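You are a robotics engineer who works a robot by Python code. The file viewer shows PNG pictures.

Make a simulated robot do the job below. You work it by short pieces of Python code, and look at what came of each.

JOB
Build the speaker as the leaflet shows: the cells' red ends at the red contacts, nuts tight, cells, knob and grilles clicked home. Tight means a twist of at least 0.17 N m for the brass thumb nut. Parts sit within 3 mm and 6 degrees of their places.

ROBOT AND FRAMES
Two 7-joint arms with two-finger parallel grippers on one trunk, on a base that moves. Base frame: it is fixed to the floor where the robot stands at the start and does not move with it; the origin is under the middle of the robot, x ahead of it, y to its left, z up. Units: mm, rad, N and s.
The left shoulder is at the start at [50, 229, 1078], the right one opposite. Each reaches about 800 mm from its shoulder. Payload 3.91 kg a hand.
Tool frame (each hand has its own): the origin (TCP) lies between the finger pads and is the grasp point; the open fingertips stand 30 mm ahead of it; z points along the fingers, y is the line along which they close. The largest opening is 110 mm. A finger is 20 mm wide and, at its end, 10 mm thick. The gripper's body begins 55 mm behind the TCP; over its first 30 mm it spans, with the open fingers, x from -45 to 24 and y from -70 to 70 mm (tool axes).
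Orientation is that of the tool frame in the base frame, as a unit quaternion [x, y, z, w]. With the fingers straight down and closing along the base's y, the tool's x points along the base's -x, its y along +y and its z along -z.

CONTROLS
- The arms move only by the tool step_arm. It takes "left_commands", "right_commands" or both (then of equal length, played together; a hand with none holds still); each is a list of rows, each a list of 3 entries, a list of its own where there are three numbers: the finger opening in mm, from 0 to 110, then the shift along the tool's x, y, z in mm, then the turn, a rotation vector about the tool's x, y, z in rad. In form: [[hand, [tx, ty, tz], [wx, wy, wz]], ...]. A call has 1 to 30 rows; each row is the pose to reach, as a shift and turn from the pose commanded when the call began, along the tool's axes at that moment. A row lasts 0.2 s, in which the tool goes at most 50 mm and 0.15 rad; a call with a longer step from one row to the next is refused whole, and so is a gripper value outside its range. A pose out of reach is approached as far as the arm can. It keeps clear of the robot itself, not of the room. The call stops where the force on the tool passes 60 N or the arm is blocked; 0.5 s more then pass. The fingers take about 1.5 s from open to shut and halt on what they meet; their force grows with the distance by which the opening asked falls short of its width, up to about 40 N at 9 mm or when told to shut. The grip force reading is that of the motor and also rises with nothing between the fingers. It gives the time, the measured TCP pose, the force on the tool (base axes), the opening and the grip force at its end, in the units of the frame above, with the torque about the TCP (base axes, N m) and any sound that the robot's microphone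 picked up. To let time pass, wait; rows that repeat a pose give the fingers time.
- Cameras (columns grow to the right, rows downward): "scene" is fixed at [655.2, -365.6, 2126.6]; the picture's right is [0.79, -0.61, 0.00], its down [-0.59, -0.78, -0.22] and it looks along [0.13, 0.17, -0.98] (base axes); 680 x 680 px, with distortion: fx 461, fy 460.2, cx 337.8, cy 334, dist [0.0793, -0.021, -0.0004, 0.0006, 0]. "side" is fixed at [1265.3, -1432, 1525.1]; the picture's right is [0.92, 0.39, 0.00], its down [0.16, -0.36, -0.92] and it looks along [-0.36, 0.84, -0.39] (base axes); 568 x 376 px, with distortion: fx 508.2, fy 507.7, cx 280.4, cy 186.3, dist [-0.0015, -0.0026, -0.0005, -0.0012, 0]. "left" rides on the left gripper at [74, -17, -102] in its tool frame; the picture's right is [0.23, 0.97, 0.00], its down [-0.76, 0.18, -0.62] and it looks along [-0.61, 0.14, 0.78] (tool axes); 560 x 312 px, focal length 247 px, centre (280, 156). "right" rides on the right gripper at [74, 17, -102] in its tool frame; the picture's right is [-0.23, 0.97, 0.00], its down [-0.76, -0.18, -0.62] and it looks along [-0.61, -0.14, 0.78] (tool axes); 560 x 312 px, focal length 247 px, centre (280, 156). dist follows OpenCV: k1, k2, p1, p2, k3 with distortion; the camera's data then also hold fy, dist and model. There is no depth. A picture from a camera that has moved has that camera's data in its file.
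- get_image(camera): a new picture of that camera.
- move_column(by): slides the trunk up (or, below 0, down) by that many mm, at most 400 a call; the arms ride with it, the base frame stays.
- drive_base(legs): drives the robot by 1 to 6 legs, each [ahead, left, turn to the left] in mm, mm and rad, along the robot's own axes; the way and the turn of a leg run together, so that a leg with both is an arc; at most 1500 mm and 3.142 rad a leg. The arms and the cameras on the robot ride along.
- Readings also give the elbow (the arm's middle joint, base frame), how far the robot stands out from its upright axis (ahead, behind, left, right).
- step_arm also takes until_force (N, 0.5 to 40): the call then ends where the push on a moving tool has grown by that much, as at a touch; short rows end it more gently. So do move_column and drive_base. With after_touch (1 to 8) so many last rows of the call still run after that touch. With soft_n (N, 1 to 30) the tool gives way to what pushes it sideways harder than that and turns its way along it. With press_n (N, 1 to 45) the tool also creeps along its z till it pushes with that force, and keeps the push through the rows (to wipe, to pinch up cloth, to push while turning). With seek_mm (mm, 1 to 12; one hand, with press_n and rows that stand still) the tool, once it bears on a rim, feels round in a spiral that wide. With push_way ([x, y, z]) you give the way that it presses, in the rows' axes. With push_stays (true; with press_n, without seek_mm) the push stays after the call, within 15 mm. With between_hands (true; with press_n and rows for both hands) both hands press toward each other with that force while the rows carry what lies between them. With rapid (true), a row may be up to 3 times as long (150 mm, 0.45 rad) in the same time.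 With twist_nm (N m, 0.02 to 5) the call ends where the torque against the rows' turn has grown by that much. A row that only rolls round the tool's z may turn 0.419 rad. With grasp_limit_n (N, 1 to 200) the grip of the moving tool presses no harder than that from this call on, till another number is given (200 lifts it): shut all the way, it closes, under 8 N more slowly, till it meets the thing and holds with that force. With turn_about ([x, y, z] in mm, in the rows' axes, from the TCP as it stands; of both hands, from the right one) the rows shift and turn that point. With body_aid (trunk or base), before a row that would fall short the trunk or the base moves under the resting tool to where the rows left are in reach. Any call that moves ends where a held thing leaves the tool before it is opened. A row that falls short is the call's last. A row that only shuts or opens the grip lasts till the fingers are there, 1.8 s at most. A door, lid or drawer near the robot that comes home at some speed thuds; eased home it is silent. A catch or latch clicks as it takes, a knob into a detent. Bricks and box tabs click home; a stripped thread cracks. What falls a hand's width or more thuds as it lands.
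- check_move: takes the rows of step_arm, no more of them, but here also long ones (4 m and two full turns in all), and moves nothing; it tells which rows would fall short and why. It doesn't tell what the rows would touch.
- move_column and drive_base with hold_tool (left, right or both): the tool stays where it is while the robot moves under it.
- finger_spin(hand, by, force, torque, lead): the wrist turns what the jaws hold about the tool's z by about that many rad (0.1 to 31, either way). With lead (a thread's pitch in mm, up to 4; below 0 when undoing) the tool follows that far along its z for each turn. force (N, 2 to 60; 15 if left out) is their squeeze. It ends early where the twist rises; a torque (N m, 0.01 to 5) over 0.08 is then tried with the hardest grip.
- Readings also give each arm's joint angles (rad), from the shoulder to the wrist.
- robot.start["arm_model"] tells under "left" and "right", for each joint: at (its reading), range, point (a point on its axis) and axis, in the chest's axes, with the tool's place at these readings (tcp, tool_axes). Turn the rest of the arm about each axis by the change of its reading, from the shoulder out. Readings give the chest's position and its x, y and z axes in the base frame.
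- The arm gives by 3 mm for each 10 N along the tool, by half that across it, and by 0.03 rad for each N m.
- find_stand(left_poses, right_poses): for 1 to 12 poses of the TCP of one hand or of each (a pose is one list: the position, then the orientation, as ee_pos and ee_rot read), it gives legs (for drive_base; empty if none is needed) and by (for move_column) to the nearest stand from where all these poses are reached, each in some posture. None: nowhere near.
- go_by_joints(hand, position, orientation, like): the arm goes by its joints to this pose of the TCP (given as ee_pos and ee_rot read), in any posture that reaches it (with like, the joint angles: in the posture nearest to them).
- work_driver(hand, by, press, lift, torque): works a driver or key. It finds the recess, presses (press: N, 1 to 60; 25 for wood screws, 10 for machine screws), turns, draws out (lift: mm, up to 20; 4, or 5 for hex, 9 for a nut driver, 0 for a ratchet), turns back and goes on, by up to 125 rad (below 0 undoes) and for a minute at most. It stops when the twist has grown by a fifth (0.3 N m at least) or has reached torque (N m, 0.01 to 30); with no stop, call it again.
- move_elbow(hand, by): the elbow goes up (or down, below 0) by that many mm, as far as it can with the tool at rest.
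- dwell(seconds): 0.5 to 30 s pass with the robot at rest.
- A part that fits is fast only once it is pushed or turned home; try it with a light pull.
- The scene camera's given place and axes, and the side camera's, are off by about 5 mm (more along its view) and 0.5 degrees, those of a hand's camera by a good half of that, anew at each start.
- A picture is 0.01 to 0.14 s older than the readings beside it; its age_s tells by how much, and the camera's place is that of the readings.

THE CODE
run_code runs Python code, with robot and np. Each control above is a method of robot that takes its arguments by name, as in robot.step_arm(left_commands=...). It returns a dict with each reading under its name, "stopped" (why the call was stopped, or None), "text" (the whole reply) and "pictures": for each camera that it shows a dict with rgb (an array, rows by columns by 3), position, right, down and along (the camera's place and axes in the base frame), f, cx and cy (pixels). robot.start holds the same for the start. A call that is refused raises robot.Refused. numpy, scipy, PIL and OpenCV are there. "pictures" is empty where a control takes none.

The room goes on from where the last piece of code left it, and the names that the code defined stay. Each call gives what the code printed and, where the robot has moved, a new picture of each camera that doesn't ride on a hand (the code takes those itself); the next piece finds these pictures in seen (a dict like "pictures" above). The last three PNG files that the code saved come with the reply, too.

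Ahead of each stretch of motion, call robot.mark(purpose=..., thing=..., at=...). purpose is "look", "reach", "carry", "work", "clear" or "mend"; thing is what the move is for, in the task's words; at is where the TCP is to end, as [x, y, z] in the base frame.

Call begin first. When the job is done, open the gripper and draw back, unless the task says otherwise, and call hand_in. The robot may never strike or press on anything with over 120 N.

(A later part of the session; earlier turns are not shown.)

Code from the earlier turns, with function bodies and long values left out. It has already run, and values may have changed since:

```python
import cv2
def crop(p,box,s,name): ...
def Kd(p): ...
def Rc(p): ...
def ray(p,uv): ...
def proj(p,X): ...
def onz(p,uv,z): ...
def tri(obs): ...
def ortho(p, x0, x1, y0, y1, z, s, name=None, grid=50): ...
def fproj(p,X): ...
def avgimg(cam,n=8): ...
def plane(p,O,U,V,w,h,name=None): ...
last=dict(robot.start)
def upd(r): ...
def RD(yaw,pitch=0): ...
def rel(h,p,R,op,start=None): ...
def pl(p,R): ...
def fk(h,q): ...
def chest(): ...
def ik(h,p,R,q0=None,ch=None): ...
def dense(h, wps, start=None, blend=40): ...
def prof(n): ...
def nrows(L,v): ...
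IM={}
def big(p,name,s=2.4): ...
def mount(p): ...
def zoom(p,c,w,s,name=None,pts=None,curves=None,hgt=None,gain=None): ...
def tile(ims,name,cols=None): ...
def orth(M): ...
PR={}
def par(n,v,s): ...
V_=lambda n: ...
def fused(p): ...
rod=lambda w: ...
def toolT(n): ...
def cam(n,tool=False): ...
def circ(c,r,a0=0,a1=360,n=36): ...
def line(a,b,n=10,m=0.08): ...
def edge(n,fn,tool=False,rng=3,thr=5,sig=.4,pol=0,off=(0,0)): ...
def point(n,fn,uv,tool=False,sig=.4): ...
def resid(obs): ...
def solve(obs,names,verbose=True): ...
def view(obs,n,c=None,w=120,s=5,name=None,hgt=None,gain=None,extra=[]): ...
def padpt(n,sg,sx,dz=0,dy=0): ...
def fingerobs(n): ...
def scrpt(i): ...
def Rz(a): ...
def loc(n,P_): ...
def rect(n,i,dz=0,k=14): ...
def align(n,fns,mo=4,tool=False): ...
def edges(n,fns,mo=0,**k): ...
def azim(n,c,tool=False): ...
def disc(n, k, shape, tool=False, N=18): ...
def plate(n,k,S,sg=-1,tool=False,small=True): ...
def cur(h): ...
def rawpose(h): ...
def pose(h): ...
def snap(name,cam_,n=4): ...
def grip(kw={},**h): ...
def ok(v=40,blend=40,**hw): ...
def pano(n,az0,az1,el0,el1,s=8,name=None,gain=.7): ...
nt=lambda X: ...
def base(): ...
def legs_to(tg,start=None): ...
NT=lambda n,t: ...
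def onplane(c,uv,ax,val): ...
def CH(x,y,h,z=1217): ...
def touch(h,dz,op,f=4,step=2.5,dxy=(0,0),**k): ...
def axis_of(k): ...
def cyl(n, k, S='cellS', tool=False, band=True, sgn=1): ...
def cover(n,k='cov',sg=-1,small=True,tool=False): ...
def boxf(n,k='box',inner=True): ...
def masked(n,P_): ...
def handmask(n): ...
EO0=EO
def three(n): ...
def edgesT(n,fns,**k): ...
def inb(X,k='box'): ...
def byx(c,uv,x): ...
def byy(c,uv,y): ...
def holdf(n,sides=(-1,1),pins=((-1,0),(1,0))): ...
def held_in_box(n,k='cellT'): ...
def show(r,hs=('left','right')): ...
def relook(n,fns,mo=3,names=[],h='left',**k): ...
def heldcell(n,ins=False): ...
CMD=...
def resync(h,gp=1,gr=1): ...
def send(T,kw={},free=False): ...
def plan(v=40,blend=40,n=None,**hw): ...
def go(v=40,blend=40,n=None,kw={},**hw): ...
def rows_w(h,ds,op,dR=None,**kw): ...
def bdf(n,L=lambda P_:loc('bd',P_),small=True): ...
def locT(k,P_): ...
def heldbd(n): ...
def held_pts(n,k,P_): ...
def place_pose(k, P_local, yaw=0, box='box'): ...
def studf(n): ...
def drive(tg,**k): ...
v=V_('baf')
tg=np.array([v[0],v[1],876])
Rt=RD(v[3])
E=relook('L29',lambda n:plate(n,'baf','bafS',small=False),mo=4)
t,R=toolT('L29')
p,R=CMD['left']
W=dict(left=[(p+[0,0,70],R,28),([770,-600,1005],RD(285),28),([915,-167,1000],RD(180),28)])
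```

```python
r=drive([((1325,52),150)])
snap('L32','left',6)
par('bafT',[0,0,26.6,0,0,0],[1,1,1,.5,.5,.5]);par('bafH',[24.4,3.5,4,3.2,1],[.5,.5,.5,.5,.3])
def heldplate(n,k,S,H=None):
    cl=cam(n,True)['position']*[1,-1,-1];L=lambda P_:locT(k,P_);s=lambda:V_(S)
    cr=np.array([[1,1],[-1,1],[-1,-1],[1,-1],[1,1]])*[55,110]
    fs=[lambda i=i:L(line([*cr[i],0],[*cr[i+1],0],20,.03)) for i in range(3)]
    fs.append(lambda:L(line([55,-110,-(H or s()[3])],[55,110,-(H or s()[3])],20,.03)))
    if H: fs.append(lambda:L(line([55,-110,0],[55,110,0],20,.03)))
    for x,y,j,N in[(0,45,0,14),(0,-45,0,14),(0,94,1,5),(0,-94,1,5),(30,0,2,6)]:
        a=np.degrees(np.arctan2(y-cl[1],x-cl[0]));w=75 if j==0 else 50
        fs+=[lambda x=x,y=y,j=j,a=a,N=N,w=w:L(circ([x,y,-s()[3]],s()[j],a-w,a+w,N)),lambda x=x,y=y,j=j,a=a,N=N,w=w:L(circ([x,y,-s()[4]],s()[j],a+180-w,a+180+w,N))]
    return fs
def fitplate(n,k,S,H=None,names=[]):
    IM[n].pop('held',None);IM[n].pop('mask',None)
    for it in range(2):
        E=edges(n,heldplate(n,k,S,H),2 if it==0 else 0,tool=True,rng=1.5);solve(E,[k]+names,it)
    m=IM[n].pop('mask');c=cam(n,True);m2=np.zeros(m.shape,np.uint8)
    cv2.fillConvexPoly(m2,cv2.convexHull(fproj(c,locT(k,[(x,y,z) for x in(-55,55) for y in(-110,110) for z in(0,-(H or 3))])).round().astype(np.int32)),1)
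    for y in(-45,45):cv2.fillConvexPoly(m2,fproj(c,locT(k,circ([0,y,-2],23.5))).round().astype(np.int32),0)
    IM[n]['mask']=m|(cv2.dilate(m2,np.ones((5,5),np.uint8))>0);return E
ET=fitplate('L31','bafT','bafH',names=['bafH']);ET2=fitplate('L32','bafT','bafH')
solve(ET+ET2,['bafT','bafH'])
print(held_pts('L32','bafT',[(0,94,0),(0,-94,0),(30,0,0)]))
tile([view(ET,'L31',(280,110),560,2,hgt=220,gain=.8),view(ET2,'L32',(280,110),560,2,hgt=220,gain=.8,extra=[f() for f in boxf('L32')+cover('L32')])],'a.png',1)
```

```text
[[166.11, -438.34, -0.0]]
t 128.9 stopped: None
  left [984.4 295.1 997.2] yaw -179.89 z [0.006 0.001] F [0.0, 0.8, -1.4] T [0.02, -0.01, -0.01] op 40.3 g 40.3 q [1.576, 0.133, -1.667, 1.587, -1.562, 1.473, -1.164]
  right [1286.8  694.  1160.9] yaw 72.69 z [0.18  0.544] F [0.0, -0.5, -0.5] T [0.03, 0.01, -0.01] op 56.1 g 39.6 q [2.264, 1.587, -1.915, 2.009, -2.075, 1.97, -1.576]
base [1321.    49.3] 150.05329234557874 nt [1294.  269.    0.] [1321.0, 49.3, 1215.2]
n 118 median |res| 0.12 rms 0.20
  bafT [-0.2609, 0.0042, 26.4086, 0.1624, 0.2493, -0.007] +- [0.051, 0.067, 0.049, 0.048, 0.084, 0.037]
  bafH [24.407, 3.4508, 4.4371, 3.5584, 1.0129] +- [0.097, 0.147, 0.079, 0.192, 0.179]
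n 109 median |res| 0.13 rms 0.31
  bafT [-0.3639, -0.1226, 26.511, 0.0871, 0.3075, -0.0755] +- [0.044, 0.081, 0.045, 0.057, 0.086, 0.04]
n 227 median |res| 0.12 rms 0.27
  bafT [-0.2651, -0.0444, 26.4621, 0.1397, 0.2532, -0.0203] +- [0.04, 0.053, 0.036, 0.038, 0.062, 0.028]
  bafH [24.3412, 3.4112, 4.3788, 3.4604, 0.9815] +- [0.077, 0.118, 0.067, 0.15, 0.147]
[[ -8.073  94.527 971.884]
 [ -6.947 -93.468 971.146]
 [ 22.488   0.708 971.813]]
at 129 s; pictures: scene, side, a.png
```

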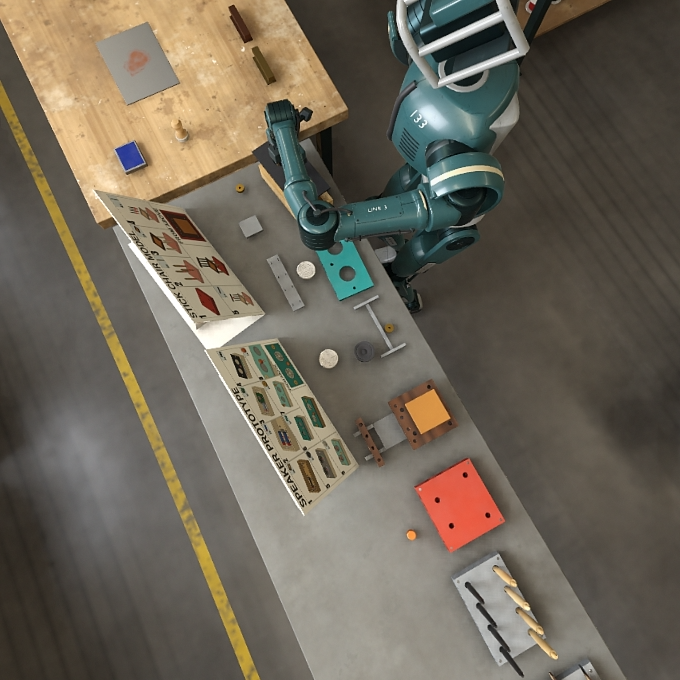

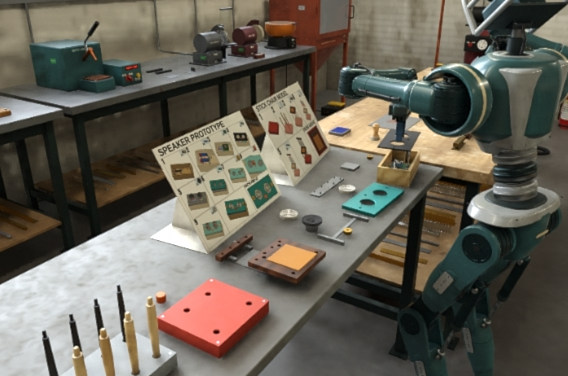

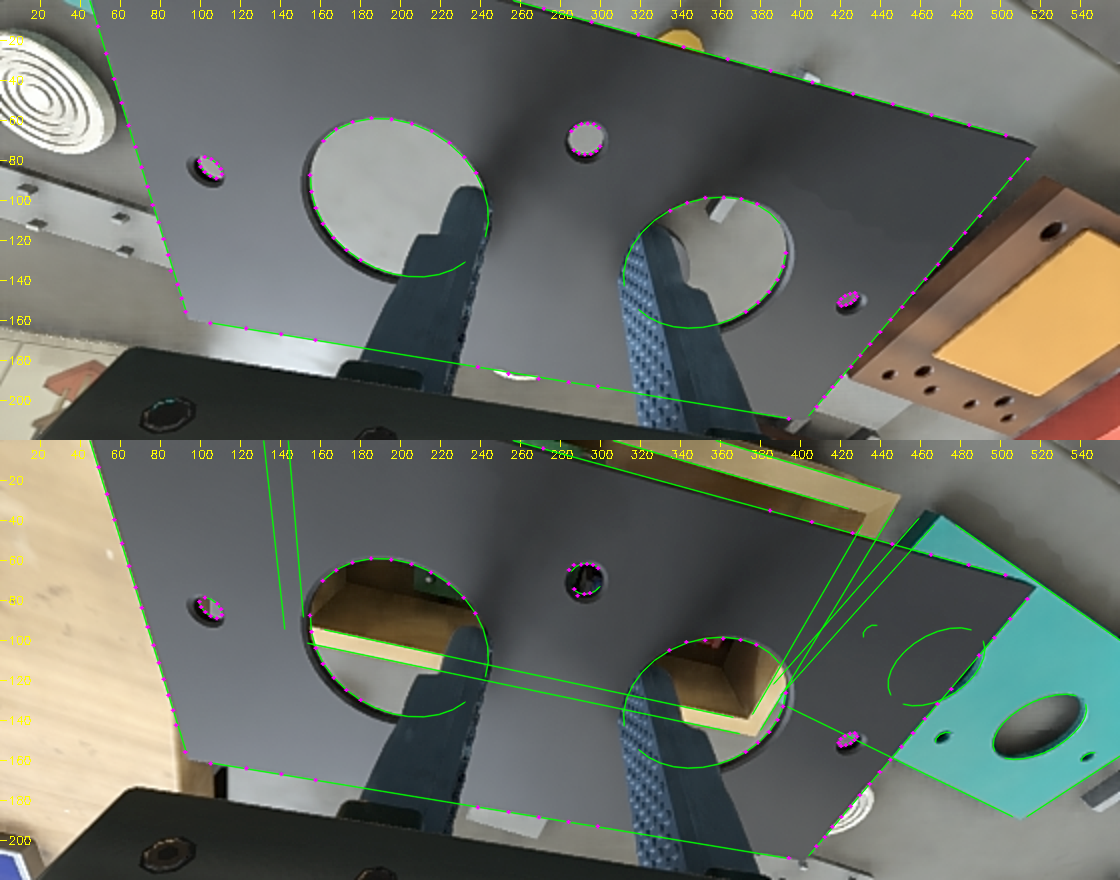

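```python
def boxf(n,k='box',inner=True,N=40):
    def inn(i):
        w=V_('boxS')[0];c=np.array([[1,1],[-1,1],[-1,-1],[1,-1],[1,1]])*[55-w,110-w];return loc(k,line([*c[i],0],[*c[i+1],0],N,.02))
    return [lambda i=i:rect(k,i,0,N) for i in range(4)]+([lambda i=i:inn(i) for i in range(4)] if inner else[])
E=relook('L32',lambda n:boxf(n)+cover(n),mo=2)
print(toolT('L32')[0],CMD['left'][0]);resync('left',.4,.3)
tg,Rt=place_pose('bafT',[0,0,938.5]);print(tg)
go(v=14,blend=10,left=[(tg+[0,0,18],Rt,28),(tg,Rt,28)])
snap('L33','left',8);b0=V_('bafT').copy();fitplate('L33','bafT','bafH');PR['bafT']['v']=(V_('bafT')+2*b0)/3
E=relook('L33',lambda n:boxf(n)+cover(n),mo=3)
print(held_pts('L33','bafT',[(0,94,0),(0,-94,0),(30,0,0)]))
view(E,'L33',(280,110),560,2,'a.png',hgt=220,gain=.7)
```

```text
n 144 median |res| 0.10 rms 0.18
  p_L32 [-0.0051, -0.3014, 0.2403, -0.0002, 0.0001, -0.0005] +- [0.089, 0.125, 0.165, 0.0, 0.001, 0.0]
[984.39  295.066 998.219] [985.635 293.564 998.149]
[992.165 294.913 964.961]
t 130.2 stopped: None
  left [992.5 296.8 964.7] yaw 179.74 z [-0.003 -0.002] F [0.0, 0.5, -0.4] T [0.0, 0.01, 0.04] op 40.3 g 40.4 q [1.525, 0.113, -1.714, 1.583, -1.62, 1.426, -1.147]
n 107 median |res| 0.13 rms 0.24
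  bafT [-0.2871, -0.0796, 26.4874, 0.1425, 0.2551, -0.0038] +- [0.04, 0.088, 0.045, 0.058, 0.083, 0.038]
n 79 median |res| 0.16 rms 0.29
  p_L33 [-0.1826, -0.6295, 0.2055, -0.0004, -0.0004, 0.0004] +- [0.075, 0.257, 0.27, 0.001, 0.001, 0.0]
[[ -0.522  95.44  938.394]
 [ -0.653 -92.56  938.384]
 [ 29.413   1.419 938.444]]
at 130 s; pictures: scene, side, a.png
```

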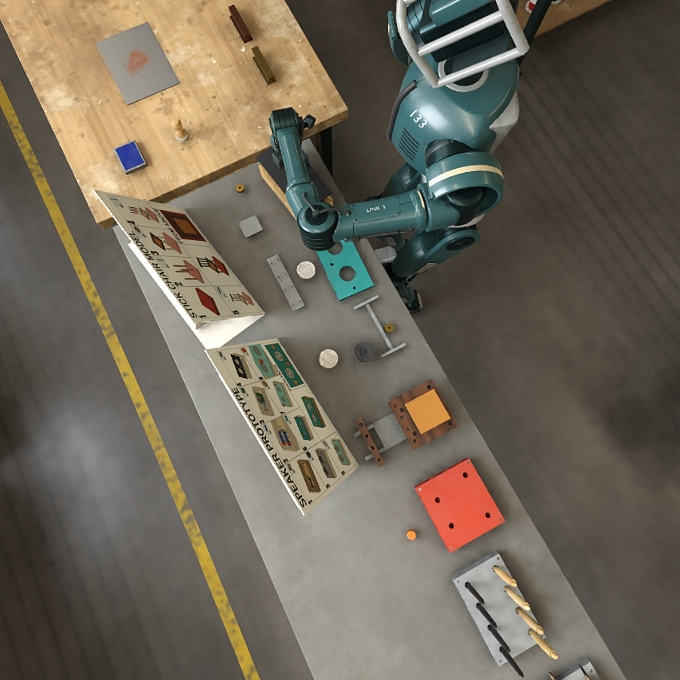

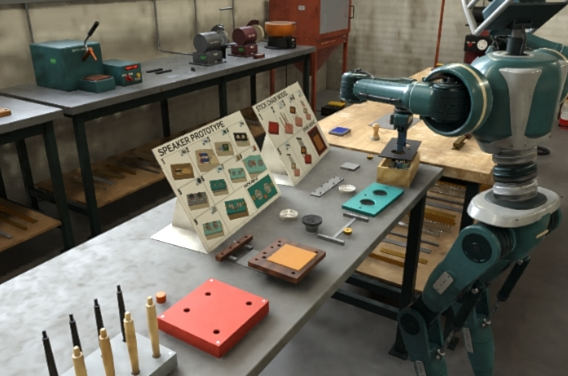

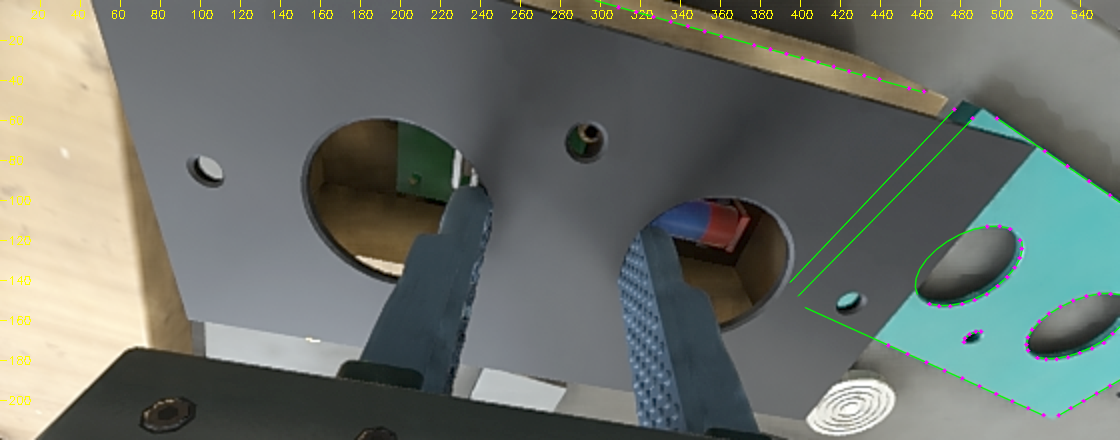

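```python
print(inb(onz(cam('L33'),(295.3,66),931)))
r=rows_w('left',[(.55,-1.5,-z) for z in(.5,1.5,3,5,7,9,12,16,20,25,29,32,35,37,39,41)],28,until_force=4)
snap('L34','left',8);fitplate('L34','bafT','bafH');E=relook('L34',lambda n:cover(n),mo=3)
print(held_pts('L34','bafT',[(0,94,0),(0,-94,0),(30,0,0)]))
view(E,'L34',(280,110),560,2,'a.png',hgt=220,gain=.7)
```

```text
[ 29.571  -0.281 931.   ]
t 133.7 stopped: stopped in row 15 (left hand): the force on the tool changed by as much as was asked; the commanded pose now lies on the row's line, as far along as the tool got
  left [993.1 295.8 931.2] yaw 179.75 z [-0.002 -0.003] F [0.1, -0.9, 0.2] T [-0.09, -0.1, 0.04] op 40.3 g 39.7 q [1.47, 0.103, -1.758, 1.557, -1.672, 1.375, -1.15]
n 104 median |res| 0.14 rms 0.42
  bafT [-0.261, -0.2181, 26.5216, 0.028, 0.2655, -0.0322] +- [0.04, 0.104, 0.047, 0.068, 0.08, 0.041]
n 56 median |res| 0.14 rms 0.28
  p_L34 [0.1899, -0.0044, -0.415, 0.0007, -0.0002, 0.0001] +- [0.188, 0.261, 0.251, 0.001, 0.001, 0.001]
[[  0.789  95.231 904.506]
 [  0.786 -92.769 904.759]
 [ 30.788   1.231 904.706]]
at 134 s; pictures: scene, side, a.png
```

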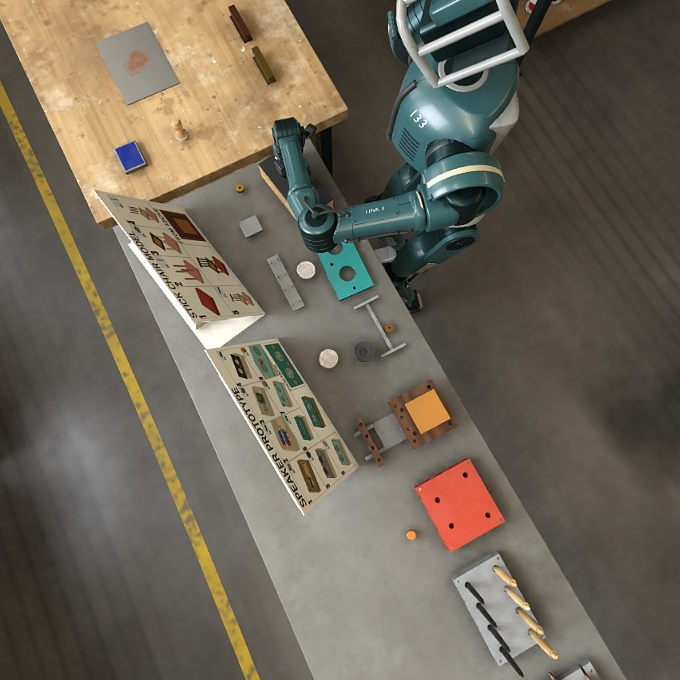

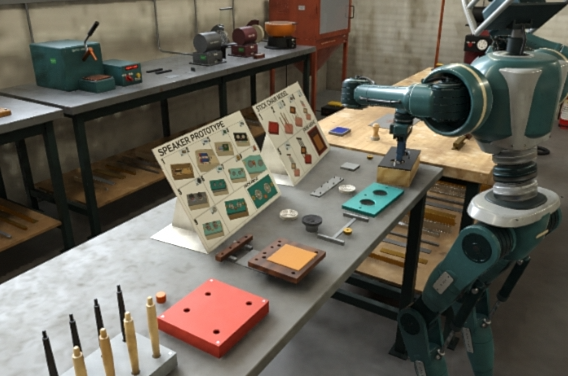

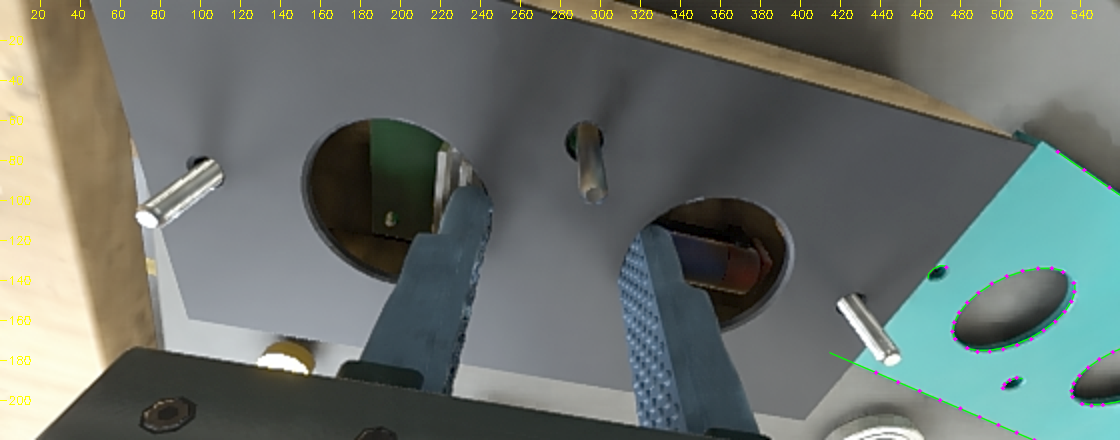

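```python
d=tri([(cam('L27'),(284.5,118.5)),(cam('S1'),(364,351)),(cam('L7'),(488,77))]);print(d)
par('dr1',[d[0][0],d[0][1],873],[10,10,1.5]);PR['drS']['v']=np.array([29,3.5])
for it in range(3):
    E=edges('L27',disc('L27','dr1','drS'),4 if it<2 else 0,rng=2,thr=3)+edges('S1',disc('S1','dr1','drS')[:1],2,rng=1.5,thr=3,sig=.8)+edges('L7',disc('L7','dr1','drS')[:1],2,rng=1.5,thr=3)
    solve(E,['dr1'],it==2)
Edr1=E
par('dr2T',[0,0,20],[3,.3,2])
for it in range(2):
    E=edges('R3',[lambda:circ(V_('dr2T'),29,120,240,14),lambda:circ(V_('dr2T')+[0,0,V_('drS')[1]],29,-60,60,14),lambda:circ(V_('dr2T'),29,-50,50,14)],2,tool=True,rng=1.5,thr=1.5);solve(E,['dr2T','drS'],it)
PR['drS']['v'][0]=29
robot.mark(purpose='clear',thing='baffle',at=[993,295,985])
grip(left=54)
p,R=CMD['left'];v=V_('dr1');hole=loc('box',[0,45,0]);resync('right')
W=dict(left=[(p+[0,0,60],R,54),([v[0]+20,v[1]+60,985],RD(207),72),([v[0],v[1],925],RD(210),72)],right=[([1120,500,1080],RD(120,10),44),([hole[0],hole[1],1020],RD(150),44),([hole[0],hole[1],975],RD(150),44)])
T=plan(36,40,**W);print(min(np.linalg.norm(a[0]-b[0]) for a,b in zip(T['left'],T['right'])))
if ok(v=36,**W):
    robot.mark(purpose='carry',thing='first driver',at=[hole[0],hole[1],934])
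    go(v=36,**W)
    snap('L35','left',6);snap('R7','right',8)
    tile([zoom(IM[n],(280,110),560,2,hgt=220,gain=.8) for n in('L35','R7')],'a.png',1)
```

```text
(array([ 847.598, -222.787,  870.619]), [1.2997522472651348, 0.5404458655239183, 0.914760934994502])
n 69 median |res| 0.43 rms 0.58
  dr1 [846.5855, -222.7338, 872.5862] +- [0.268, 0.175, 0.383]
n 26 median |res| 0.18 rms 0.50
  dr2T [0.2421, 0.2323, 18.5674] +- [0.213, 0.11, 0.285]
  drS [29.0, 3.6262] +- [3.0, 0.397]
t 134.2 stopped: None
  left [993.1 295.8 931.1] yaw 179.75 z [-0.002 -0.003] F [-0.9, 0.3, -0.2] T [-0.01, 0.06, 0.0] op 54.2 g 0.1 q [1.47, 0.103, -1.758, 1.557, -1.672, 1.375, -1.15]
  * left_mean force [-0.38, 0.03, 0.29]
480.7323654113808
21 rows; every row is in reach
t 138.7 stopped: None
  left [ 848.3 -225.   923.6] yaw -150.02 z [0.008 0.002] F [0.7, -0.3, -0.5] T [0.01, -0.03, 0.0] op 72.2 g 0.0 q [1.543, 1.808, -1.906, 2.058, -1.733, 1.253, -1.822]
  right [991.  337.9 973.6] yaw 149.81 z [-0.001 -0.003] F [0.1, -0.5, 0.0] T [-0.01, 0.0, 0.01] op 56.1 g 40.3 q [1.723, 0.476, -1.929, 1.803, -1.499, 1.258, -1.845]
at 139 s; pictures: scene, side, a.png
```

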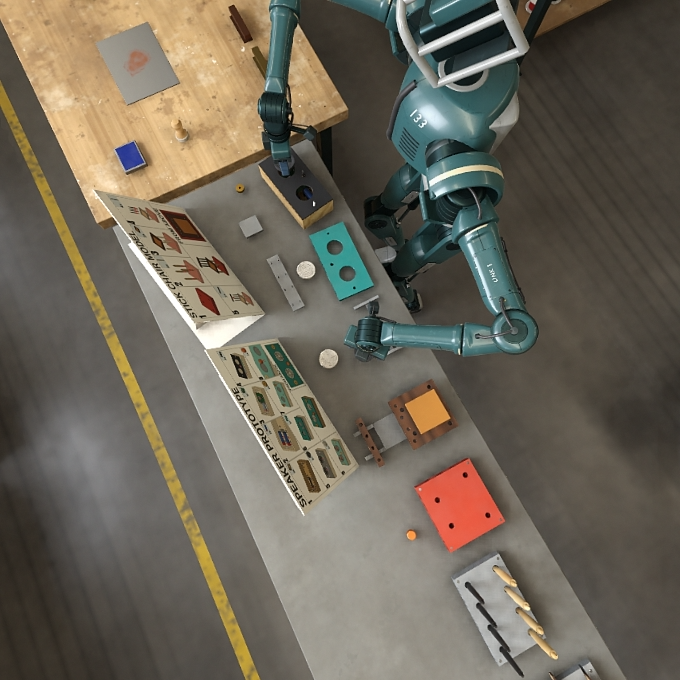

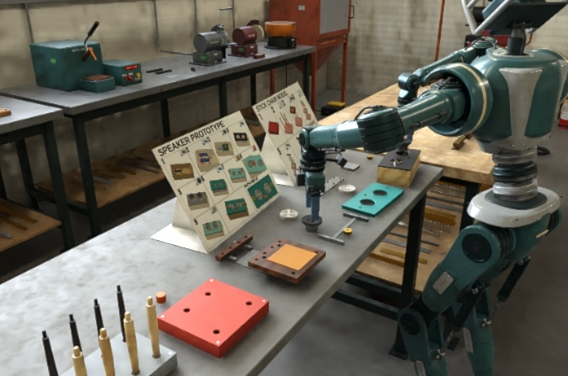

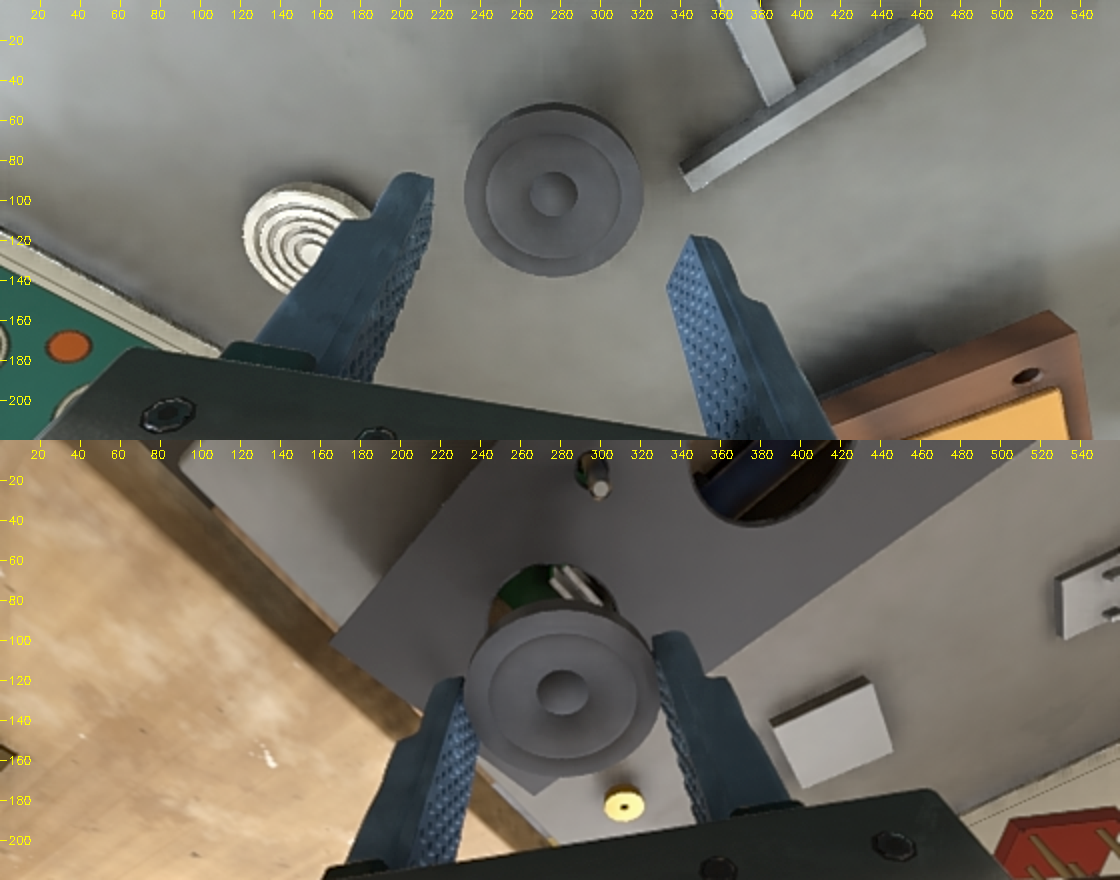

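```python
v=V_('box');par('bf',[v[0]+.3,v[1]+.5,903.7,v[3],110,55],[3,3,1,1,.01,.01])
def platef(n,k='bf',r=24.4,th=3.7,N=30):
    cl=inb(cam(n)['position'],k);vis=[cl[1]>110,cl[0]<-55,cl[1]<-110,cl[0]>55]
    fs=[lambda i=i:rect(k,i,-th if vis[i] else 0,N) for i in range(4)]
    for y in(-45,45):
        a=np.degrees(np.arctan2(y-cl[1],-cl[0]))
        fs+=[lambda y=y,a=a:loc(k,circ([0,y,-1],r,a+115,a+245,14))]
    return fs
par('dT',[.2,0,19,0,0,0],[3,.2,3,.3,5,.01])
def helddisc(n,k,r,th,rin=None,thr=1.5):
    IM[n].pop('held',None);IM[n].pop('mask',None);L=lambda P_:locT(k,P_)
    fs=[lambda:L(circ([0,0,0],r,105,255,20)),lambda:L(circ([0,0,-th],r,-70,70,20)),lambda:L(circ([0,0,0],r,-50,50,14))]
    for it in range(2):
        E=edges(n,fs,2 if it==0 else 0,tool=True,rng=1.5,thr=thr);solve(E,[k],it)
    IM[n].pop('mask');masked(n,L(np.r_[circ([0,0,0],r),circ([0,0,-th],r)]));return E
ET=helddisc('R7','dT',29,3.6);IM['R7']['held']=np.r_[IM['R7']['held'],locT('dT',circ([0,0,-33],18))]
E=relook('R7',platef,names=['bf'],mo=3,thr=2)
def held_pts(n,k,P_,box='box'): t,R=toolT(n);return inb(locT(k,P_)@R.T+t,box)
print(held_pts('R7','dT',[(0,0,0),(0,0,-33)],'bf'))
for it in range(2):
    E2=edges('L35',disc('L35','dr1','drS'),3,rng=2,thr=3);solve(E2+Edr1,['dr1','p_L35','p_L27'],2*it)
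tile([view(E+ET,'R7',(320,95),400,3,hgt=190,gain=.7)],'a.png')
tile([zoom(IM['L7'],(488,74),60,7,gain=.6),zoom(IM['D1'],(312,224),35,12,gain=.6),zoom(IM['R0'],(77,112),52,8,gain=.6)],'b.png')
```

```text
n 34 median |res| 0.23 rms 0.33
  dT [-0.1316, 0.0108, 20.1926, 0.1584, -2.29, 0.0] +- [0.249, 0.087, 0.539, 0.26, 0.696, 0.01]
n 64 median |res| 0.19 rms 0.39
  p_R7 [0.0031, -0.01, -0.0626, -0.0004, 0.0004, -0.0] +- [0.396, 0.396, 0.372, 0.001, 0.001, 0.001]
  bf [991.9094, 295.958, 904.0914, 0.0187, 110.001, 54.9983] +- [0.415, 0.416, 0.407, 0.091, 0.01, 0.01]
[[ -1.662  42.316 952.973]
 [ -2.782  42.941 919.998]]
n 103 median |res| 0.23 rms 0.61
  dr1 [847.4496, -222.749, 873.5604] +- [0.3, 0.207, 0.287]
  p_L35 [-0.3845, -0.006, -0.1823, 0.0001, -0.0, 0.0] +- [0.277, 0.21, 0.283, 0.001, 0.001, 0.001]
  p_L27 [-0.0179, -0.5602, 0.6918, -0.0006, 0.0003, 0.0001] +- [0.284, 0.24, 0.333, 0.001, 0.001, 0.001]
at 139 s; pictures: a.png, b.png
```

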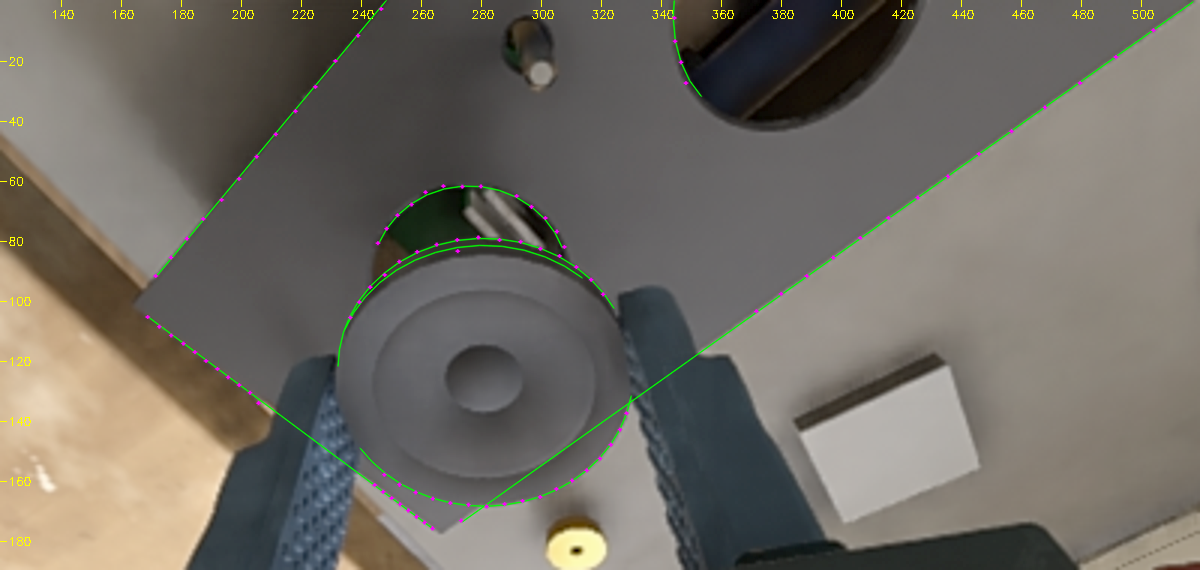

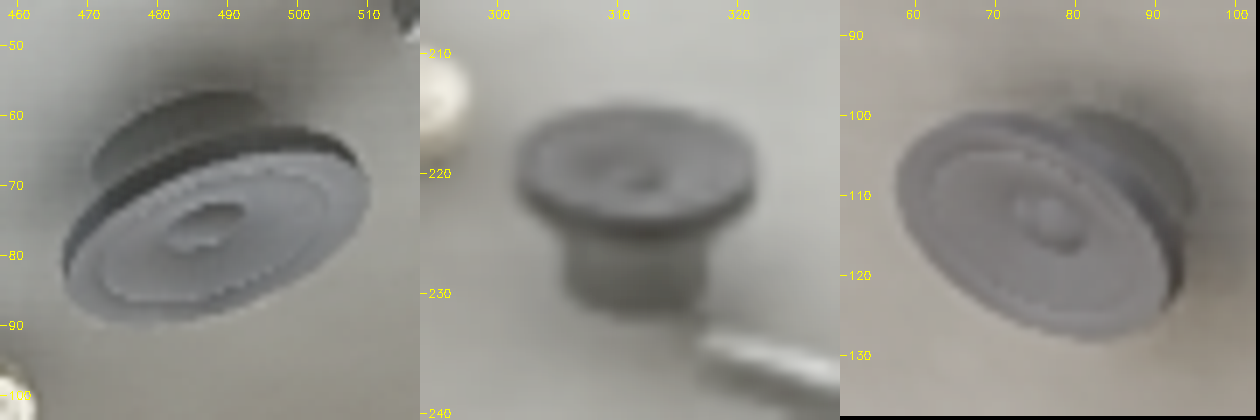

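```python
ET=helddisc('R7','dT',29,5)
hole=loc('bf',[0,45,0]);v=V_('dr1');resync('left',.3,.3);resync('right',.5,.3)
go(v=14,blend=10,right=[([hole[0],hole[1],960],RD(150),44),([hole[0],hole[1],939],RD(150),44)],left=[([v[0],v[1],912],RD(210),70),([v[0],v[1],898.7],RD(210),70)])
snap('L36','left',6);snap('R8','right',6)
masked('R8',IM['R7']['held']);E=relook('R8',platef,mo=3,thr=2);print(held_pts('R8','dT',[(0,0,0),(0,0,-33)],'bf'))
PR['drS']['v']=np.array([29,5.])
E2=relook('L36',lambda n:disc(n,'dr1','drS'),mo=4,names=['dr1']);t,R=toolT('L36');print(t,V_('dr1')-t)
tile([view(E,'R8',(280,110),200,3,gain=.7),view(E2,'L36',(280,110),200,3,gain=.7)],'a.png')
```

```text
n 38 median |res| 0.40 rms 0.62
  dT [-0.5257, 0.0396, 22.6412, 0.02, -7.2524, -0.0] +- [0.244, 0.108, 0.533, 0.277, 0.715, 0.01]
t 139.8 stopped: None
  right [993.2 341.1 940. ] yaw 150.22 z [-0.001 -0.003] F [0.9, -0.1, -0.1] T [-0.03, 0.0, 0.02] op 56.1 g 39.8 q [1.662, 0.471, -1.962, 1.785, -1.564, 1.21, -1.848]
  left [ 848.4 -223.   898.3] yaw -149.86 z [-0.    -0.001] F [0.2, -0.2, 0.9] T [0.02, 0.01, 0.0] op 69.0 g 0.0 q [1.499, 1.768, -1.957, 2.033, -1.775, 1.159, -1.787]
n 42 median |res| 0.14 rms 0.36
  p_R8 [-0.4215, -0.2407, -0.1966, 0.0005, 0.0001, 0.001] +- [0.103, 0.116, 0.129, 0.001, 0.001, 0.001]
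[[ -0.267  45.02  917.21 ]
 [ -3.925  47.032 884.475]]
n 36 median |res| 0.24 rms 0.35
  p_L36 [-0.0002, 0.0001, -0.0225, 0.0001, -0.0002, -0.0] +- [0.4, 0.4, 0.387, 0.001, 0.001, 0.001]
  dr1 [847.724, -222.879, 873.3161] +- [0.412, 0.412, 0.429]
[ 848.    -222.936  898.071] [ -0.276   0.057 -24.755]
at 140 s; pictures: scene, side, a.png
```

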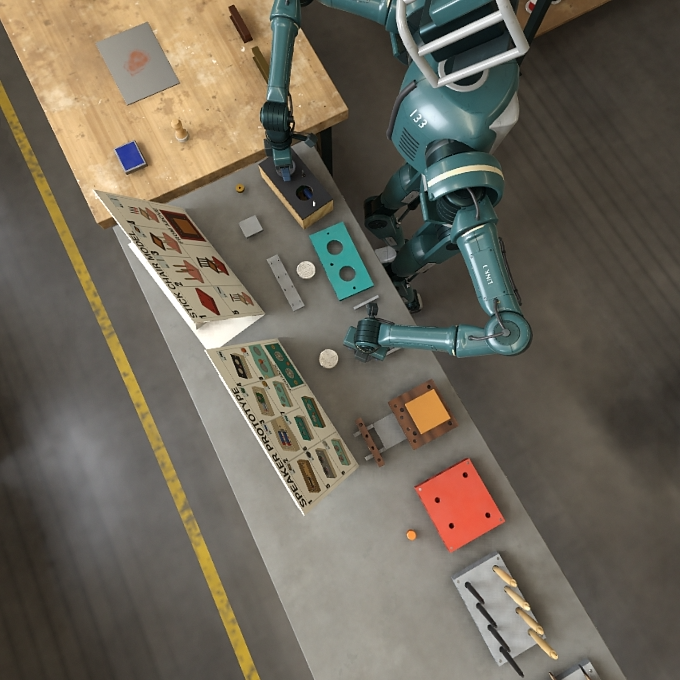

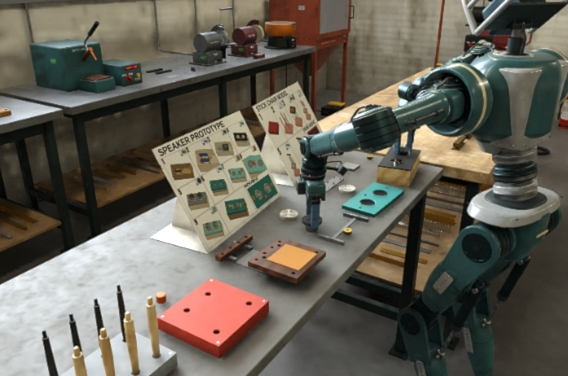

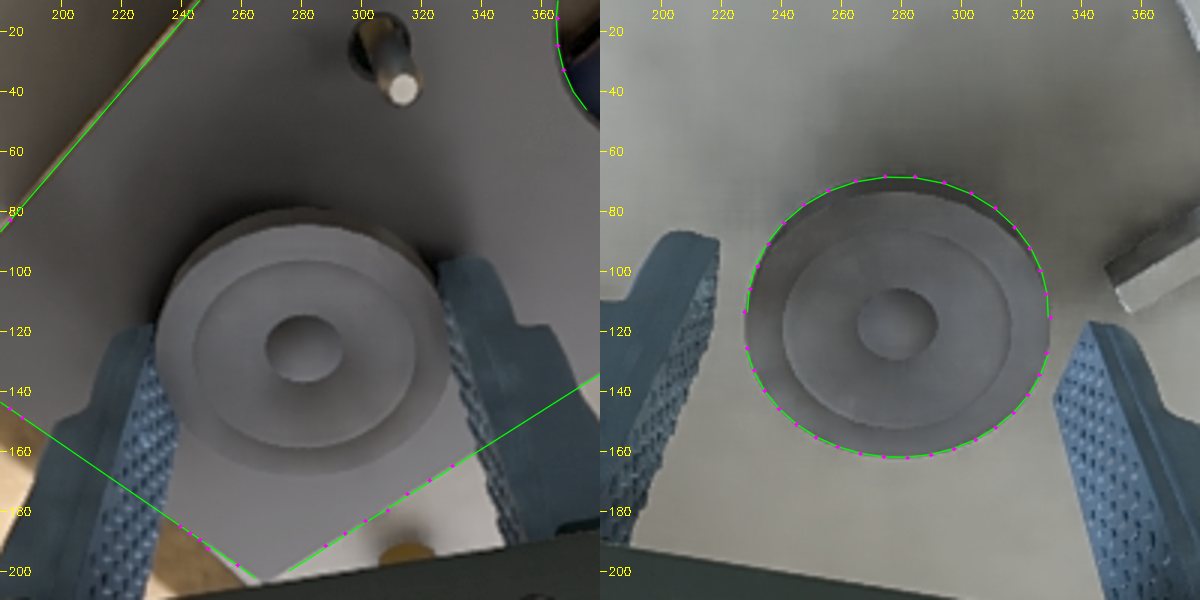

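```python
r=rows_w('right',[(-.3,.1,-z) for z in(1.5,3,4.5,6,7.5,9)],44,until_force=3)
if pose('right')[0][2]<936:
    grip(right=63,left=44)
snap('R9','right',6);snap('L37','left',6)
par('d_a',[992,341,909],[3,3,6])
masked('R9',IM['R7']['held']);E=relook('R9',platef,mo=3,thr=2);IM['R9'].pop('held');IM['R9'].pop('mask')
def topf(k,r,N=36): return [lambda:circ(V_(k)[:3],r,n=N)]
for it in range(2):E=edges('R9',topf('d_a',29),3,rng=1.5,thr=1.5);solve(E,['d_a'],it)
print(inb(V_('d_a'),'bf'))
tile([view(E,'R9',(280,110),200,3,gain=.7),zoom(IM['L37'],(280,110),200,3,gain=.7)],'a.png')
```

```text
t 141.4 stopped: stopped in row 5 (right hand): the force on the tool changed by as much as was asked; the commanded pose now lies on the row's line, as far along as the tool got
  right [992.3 341.5 935.7] yaw 150.30 z [-0.001  0.001] F [-0.4, 0.3, -0.2] T [0.0, 0.01, 0.05] op 56.1 g 39.7 q [1.653, 0.466, -1.967, 1.777, -1.573, 1.204, -1.848]
t 142.2 stopped: None
  right [992.3 341.5 935.8] yaw 150.30 z [-0.001  0.001] F [-0.9, 0.3, 0.0] T [0.01, 0.02, -0.02] op 63.0 g 0.1 q [1.653, 0.466, -1.967, 1.777, -1.573, 1.204, -1.848]
  left [ 848.9 -223.3  898.6] yaw -149.91 z [-0.001 -0.001] F [0.5, -0.7, 0.2] T [0.0, 0.02, 0.02] op 56.7 g 39.7 q [1.499, 1.77, -1.957, 2.035, -1.775, 1.161, -1.789]
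  * left_mean force [-0.18, -0.38, -0.1]
  * right_mean force [-0.13, -0.14, 0.06]
n 44 median |res| 0.13 rms 0.31
  p_R9 [0.2007, -0.4403, -0.1576, -0.0001, 0.0002, 0.0] +- [0.097, 0.095, 0.115, 0.001, 0.001, 0.001]
n 31 median |res| 0.06 rms 0.14
  d_a [991.3256, 341.5809, 911.7704] +- [0.109, 0.093, 0.229]
[ -0.569  45.623 911.77 ]
at 142 s; pictures: scene, side, a.png
```

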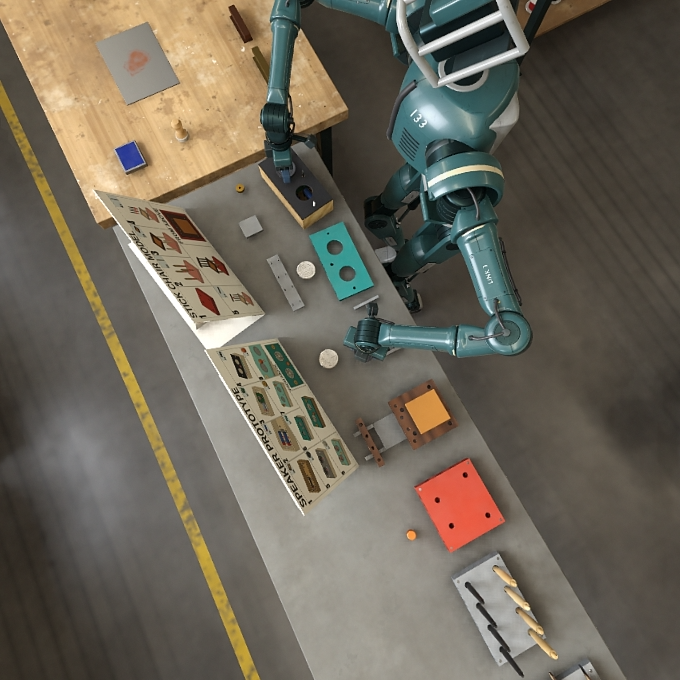

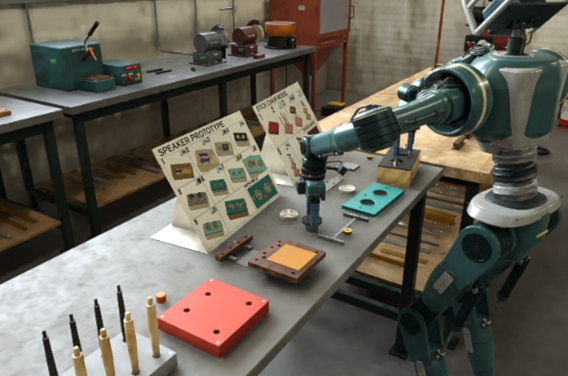

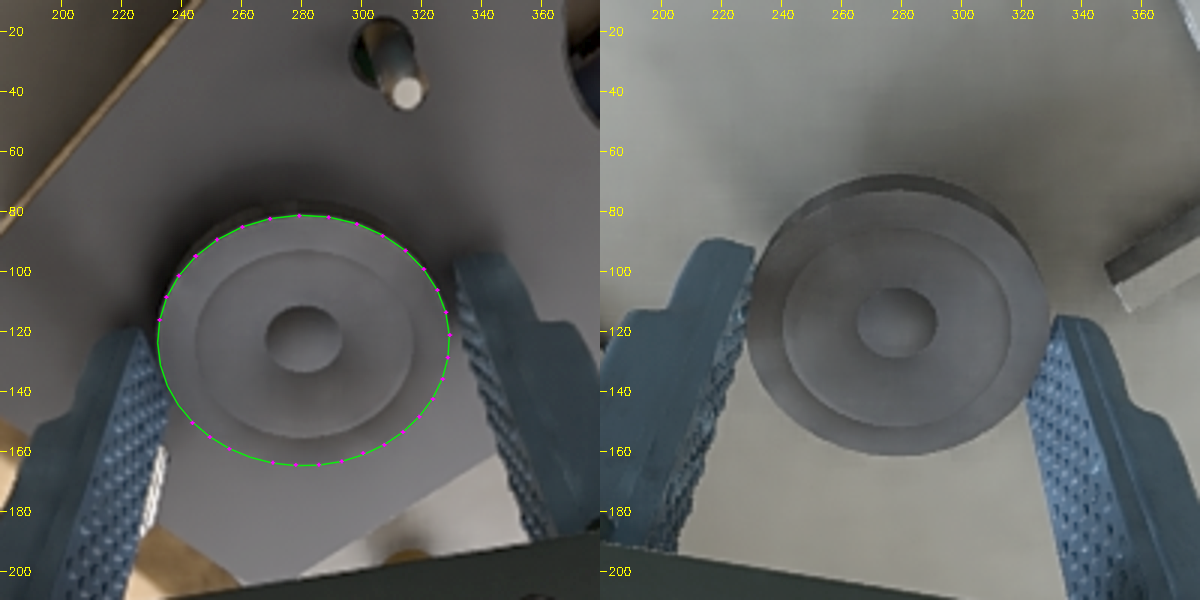

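```python
hole=loc('bf',[0,-45,0]);pl_,Rl=CMD['left'];pr,Rr=CMD['right']
W=dict(left=[(pl_+[0,0,75],Rl,44),([hole[0]-10,hole[1]-50,1020],RD(210),44),([hole[0],hole[1],1010],RD(210),44),([hole[0],hole[1],972],RD(210),44)],right=[(pr+[0,0,60],Rr,63),([1000,560,1000],RD(150),63)])
T=plan(36,30,**W);print(min(np.linalg.norm(a[0]-b[0]) for a,b in zip(T['left'],T['right'])))
if ok(v=36,**W):
    robot.mark(purpose='carry',thing='second driver',at=[hole[0],hole[1],934])
    go(v=36,blend=30,**W)
    snap('L38','left',8);masked('L38',np.r_[circ([0,0,25],29.5),circ([0,0,30],29.5),circ([0,0,58],19)])
    E=relook('L38',lambda n:platef(n)[:5],mo=3,thr=2,names=['bf'])
    for it in range(2):E2=edges('L38',topf('d_a',29),3,rng=1.5,thr=1.5);solve(E2,['d_a'],it)
    t,R=toolT('L38');print(inb(t+R@[0,0,30],'bf'))
    view(E+E2,'L38',(230,95),300,4,'a.png',hgt=190,gain=.7)
```

```text
298.69138643282673
20 rows; every row is in reach
t 146.6 stopped: None
  left [991.5 251.  968.2] yaw -149.95 z [ 0.001 -0.001] F [-0.6, 0.5, -0.9] T [-0.02, -0.02, -0.03] op 56.7 g 39.7 q [1.527, 0.251, -1.71, 1.777, -1.642, 1.433, -0.562]
  right [ 999.8  560.8 1000.4] yaw 150.31 z [-0.001 -0.   ] F [-0.9, 0.0, 0.3] T [-0.02, -0.01, -0.01] op 63.0 g 0.0 q [1.728, 0.787, -1.901, 1.433, -1.428, 1.37, -2.532]
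n 57 median |res| 0.11 rms 0.36
  p_L38 [-0.0148, -0.0203, 0.0197, 0.0002, 0.0004, 0.0] +- [0.396, 0.397, 0.373, 0.001, 0.001, 0.001]
  bf [992.9143, 296.5361, 903.5768, -0.3474, 110.0008, 54.9988] +- [0.416, 0.426, 0.414, 0.092, 0.01, 0.01]
n 11 median |res| 0.11 rms 0.11
  d_a [992.5342, 341.4877, 911.9801] +- [0.831, 0.181, 1.773]
[ -1.233 -45.452 938.257]
at 147 s; pictures: scene, side, a.png
```

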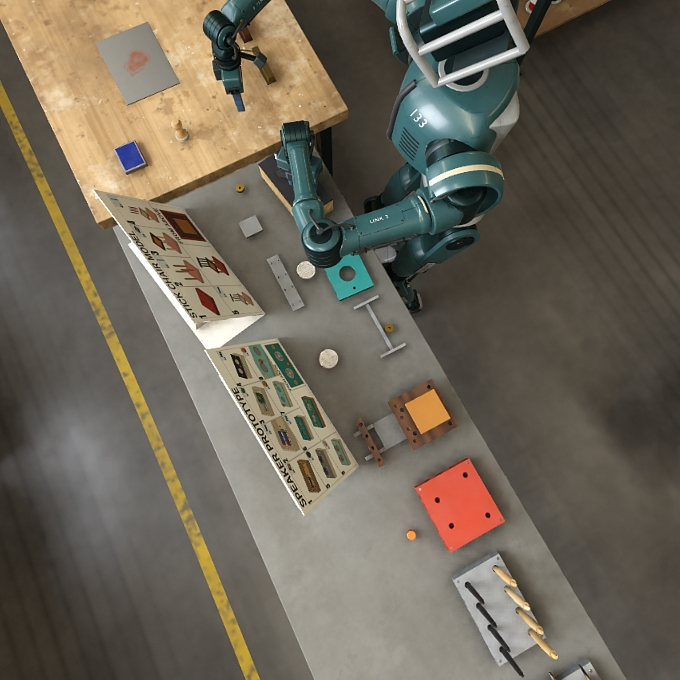

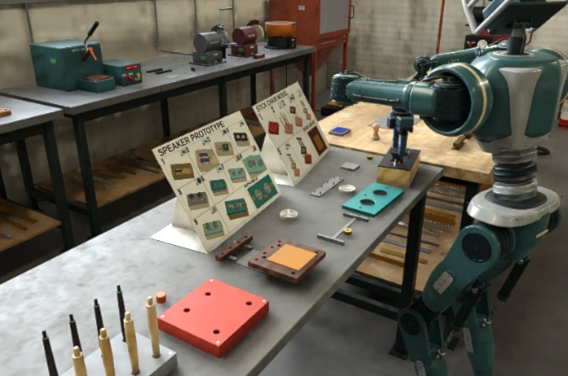

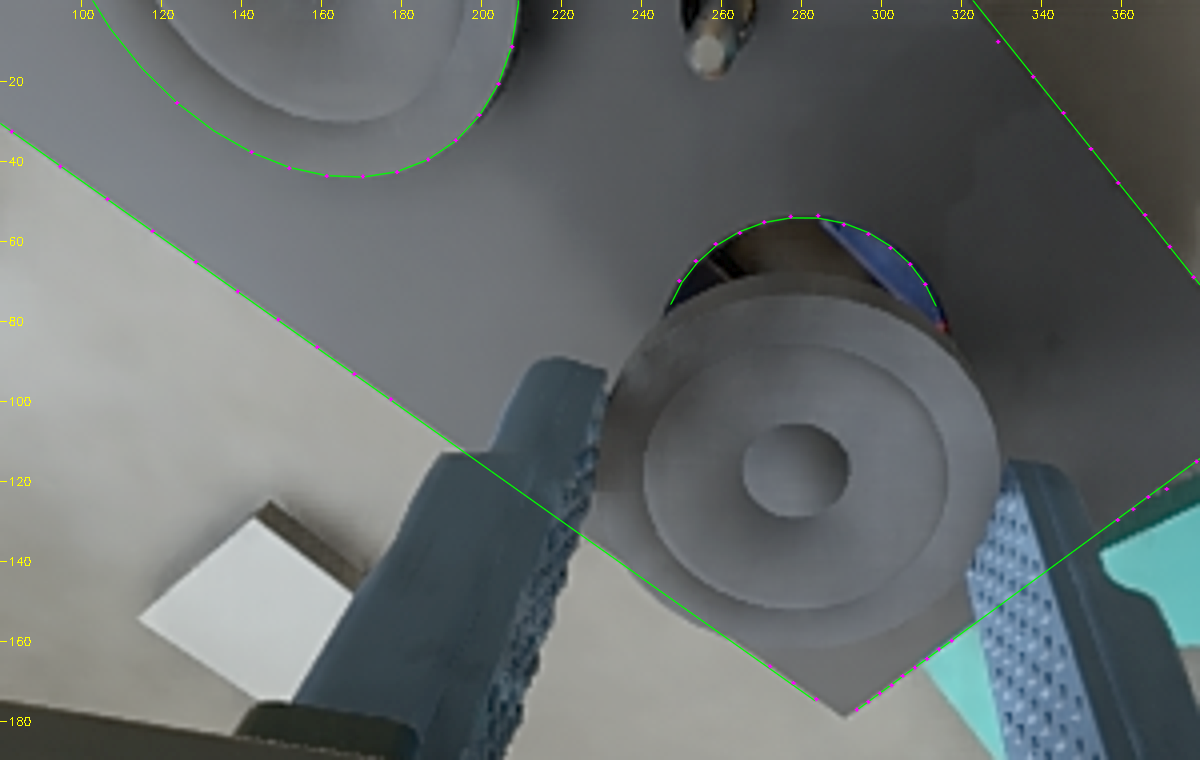

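```python
resync('left',1,.3)
rows_w('left',[(.8,.3,-5),(1.2,.45,-14),(1.2,.45,-22),(1.2,.45,-26)],44)
r=rows_w('left',[(0,0,-z) for z in(2,4,6,8,10,12)],44,until_force=5)
snap('L39','left',8);masked('L39',IM['L38']['held'][:72])
E=relook('L39',lambda n:platef(n)[:4]+cover(n),mo=3,thr=2)
for it in range(2):E2=edges('L39',topf('d_a',29),3,rng=1.5,thr=1.5);solve(E2,['d_a'],it)
t,R=toolT('L39');print(inb(t+R@[0,0,30],'bf'))
view(E+E2,'L39',(220,95),300,4,'a.png',hgt=190,gain=.7)
```

```text
t 147.8 stopped: None
  left [993.2 250.7 944.2] yaw -149.86 z [-0.001 -0.001] F [0.1, 0.2, -0.9] T [0.0, -0.01, 0.01] op 56.7 g 39.9 q [1.487, 0.243, -1.745, 1.763, -1.689, 1.398, -0.555]
t 149.6 stopped: stopped in row 6 (left hand): the force on the tool changed by as much as was asked; the commanded pose now lies on the row's line, as far along as the tool got
  left [992.3 250.9 937.2] yaw -149.92 z [-0.002 -0.001] F [-0.1, 0.8, 0.1] T [0.03, 0.03, -0.02] op 56.7 g 40.0 q [1.477, 0.241, -1.754, 1.756, -1.702, 1.389, -0.559]
n 58 median |res| 0.15 rms 0.47
  p_L39 [1.5736, 0.6198, -0.0205, -0.001, 0.0004, -0.0012] +- [0.085, 0.178, 0.14, 0.001, 0.001, 0.001]
n 16 median |res| 0.12 rms 0.16
  d_a [992.03, 341.7643, 910.8587] +- [0.39, 0.097, 0.575]
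[  0.918 -45.058 907.327]
at 150 s; pictures: scene, side, a.png
```

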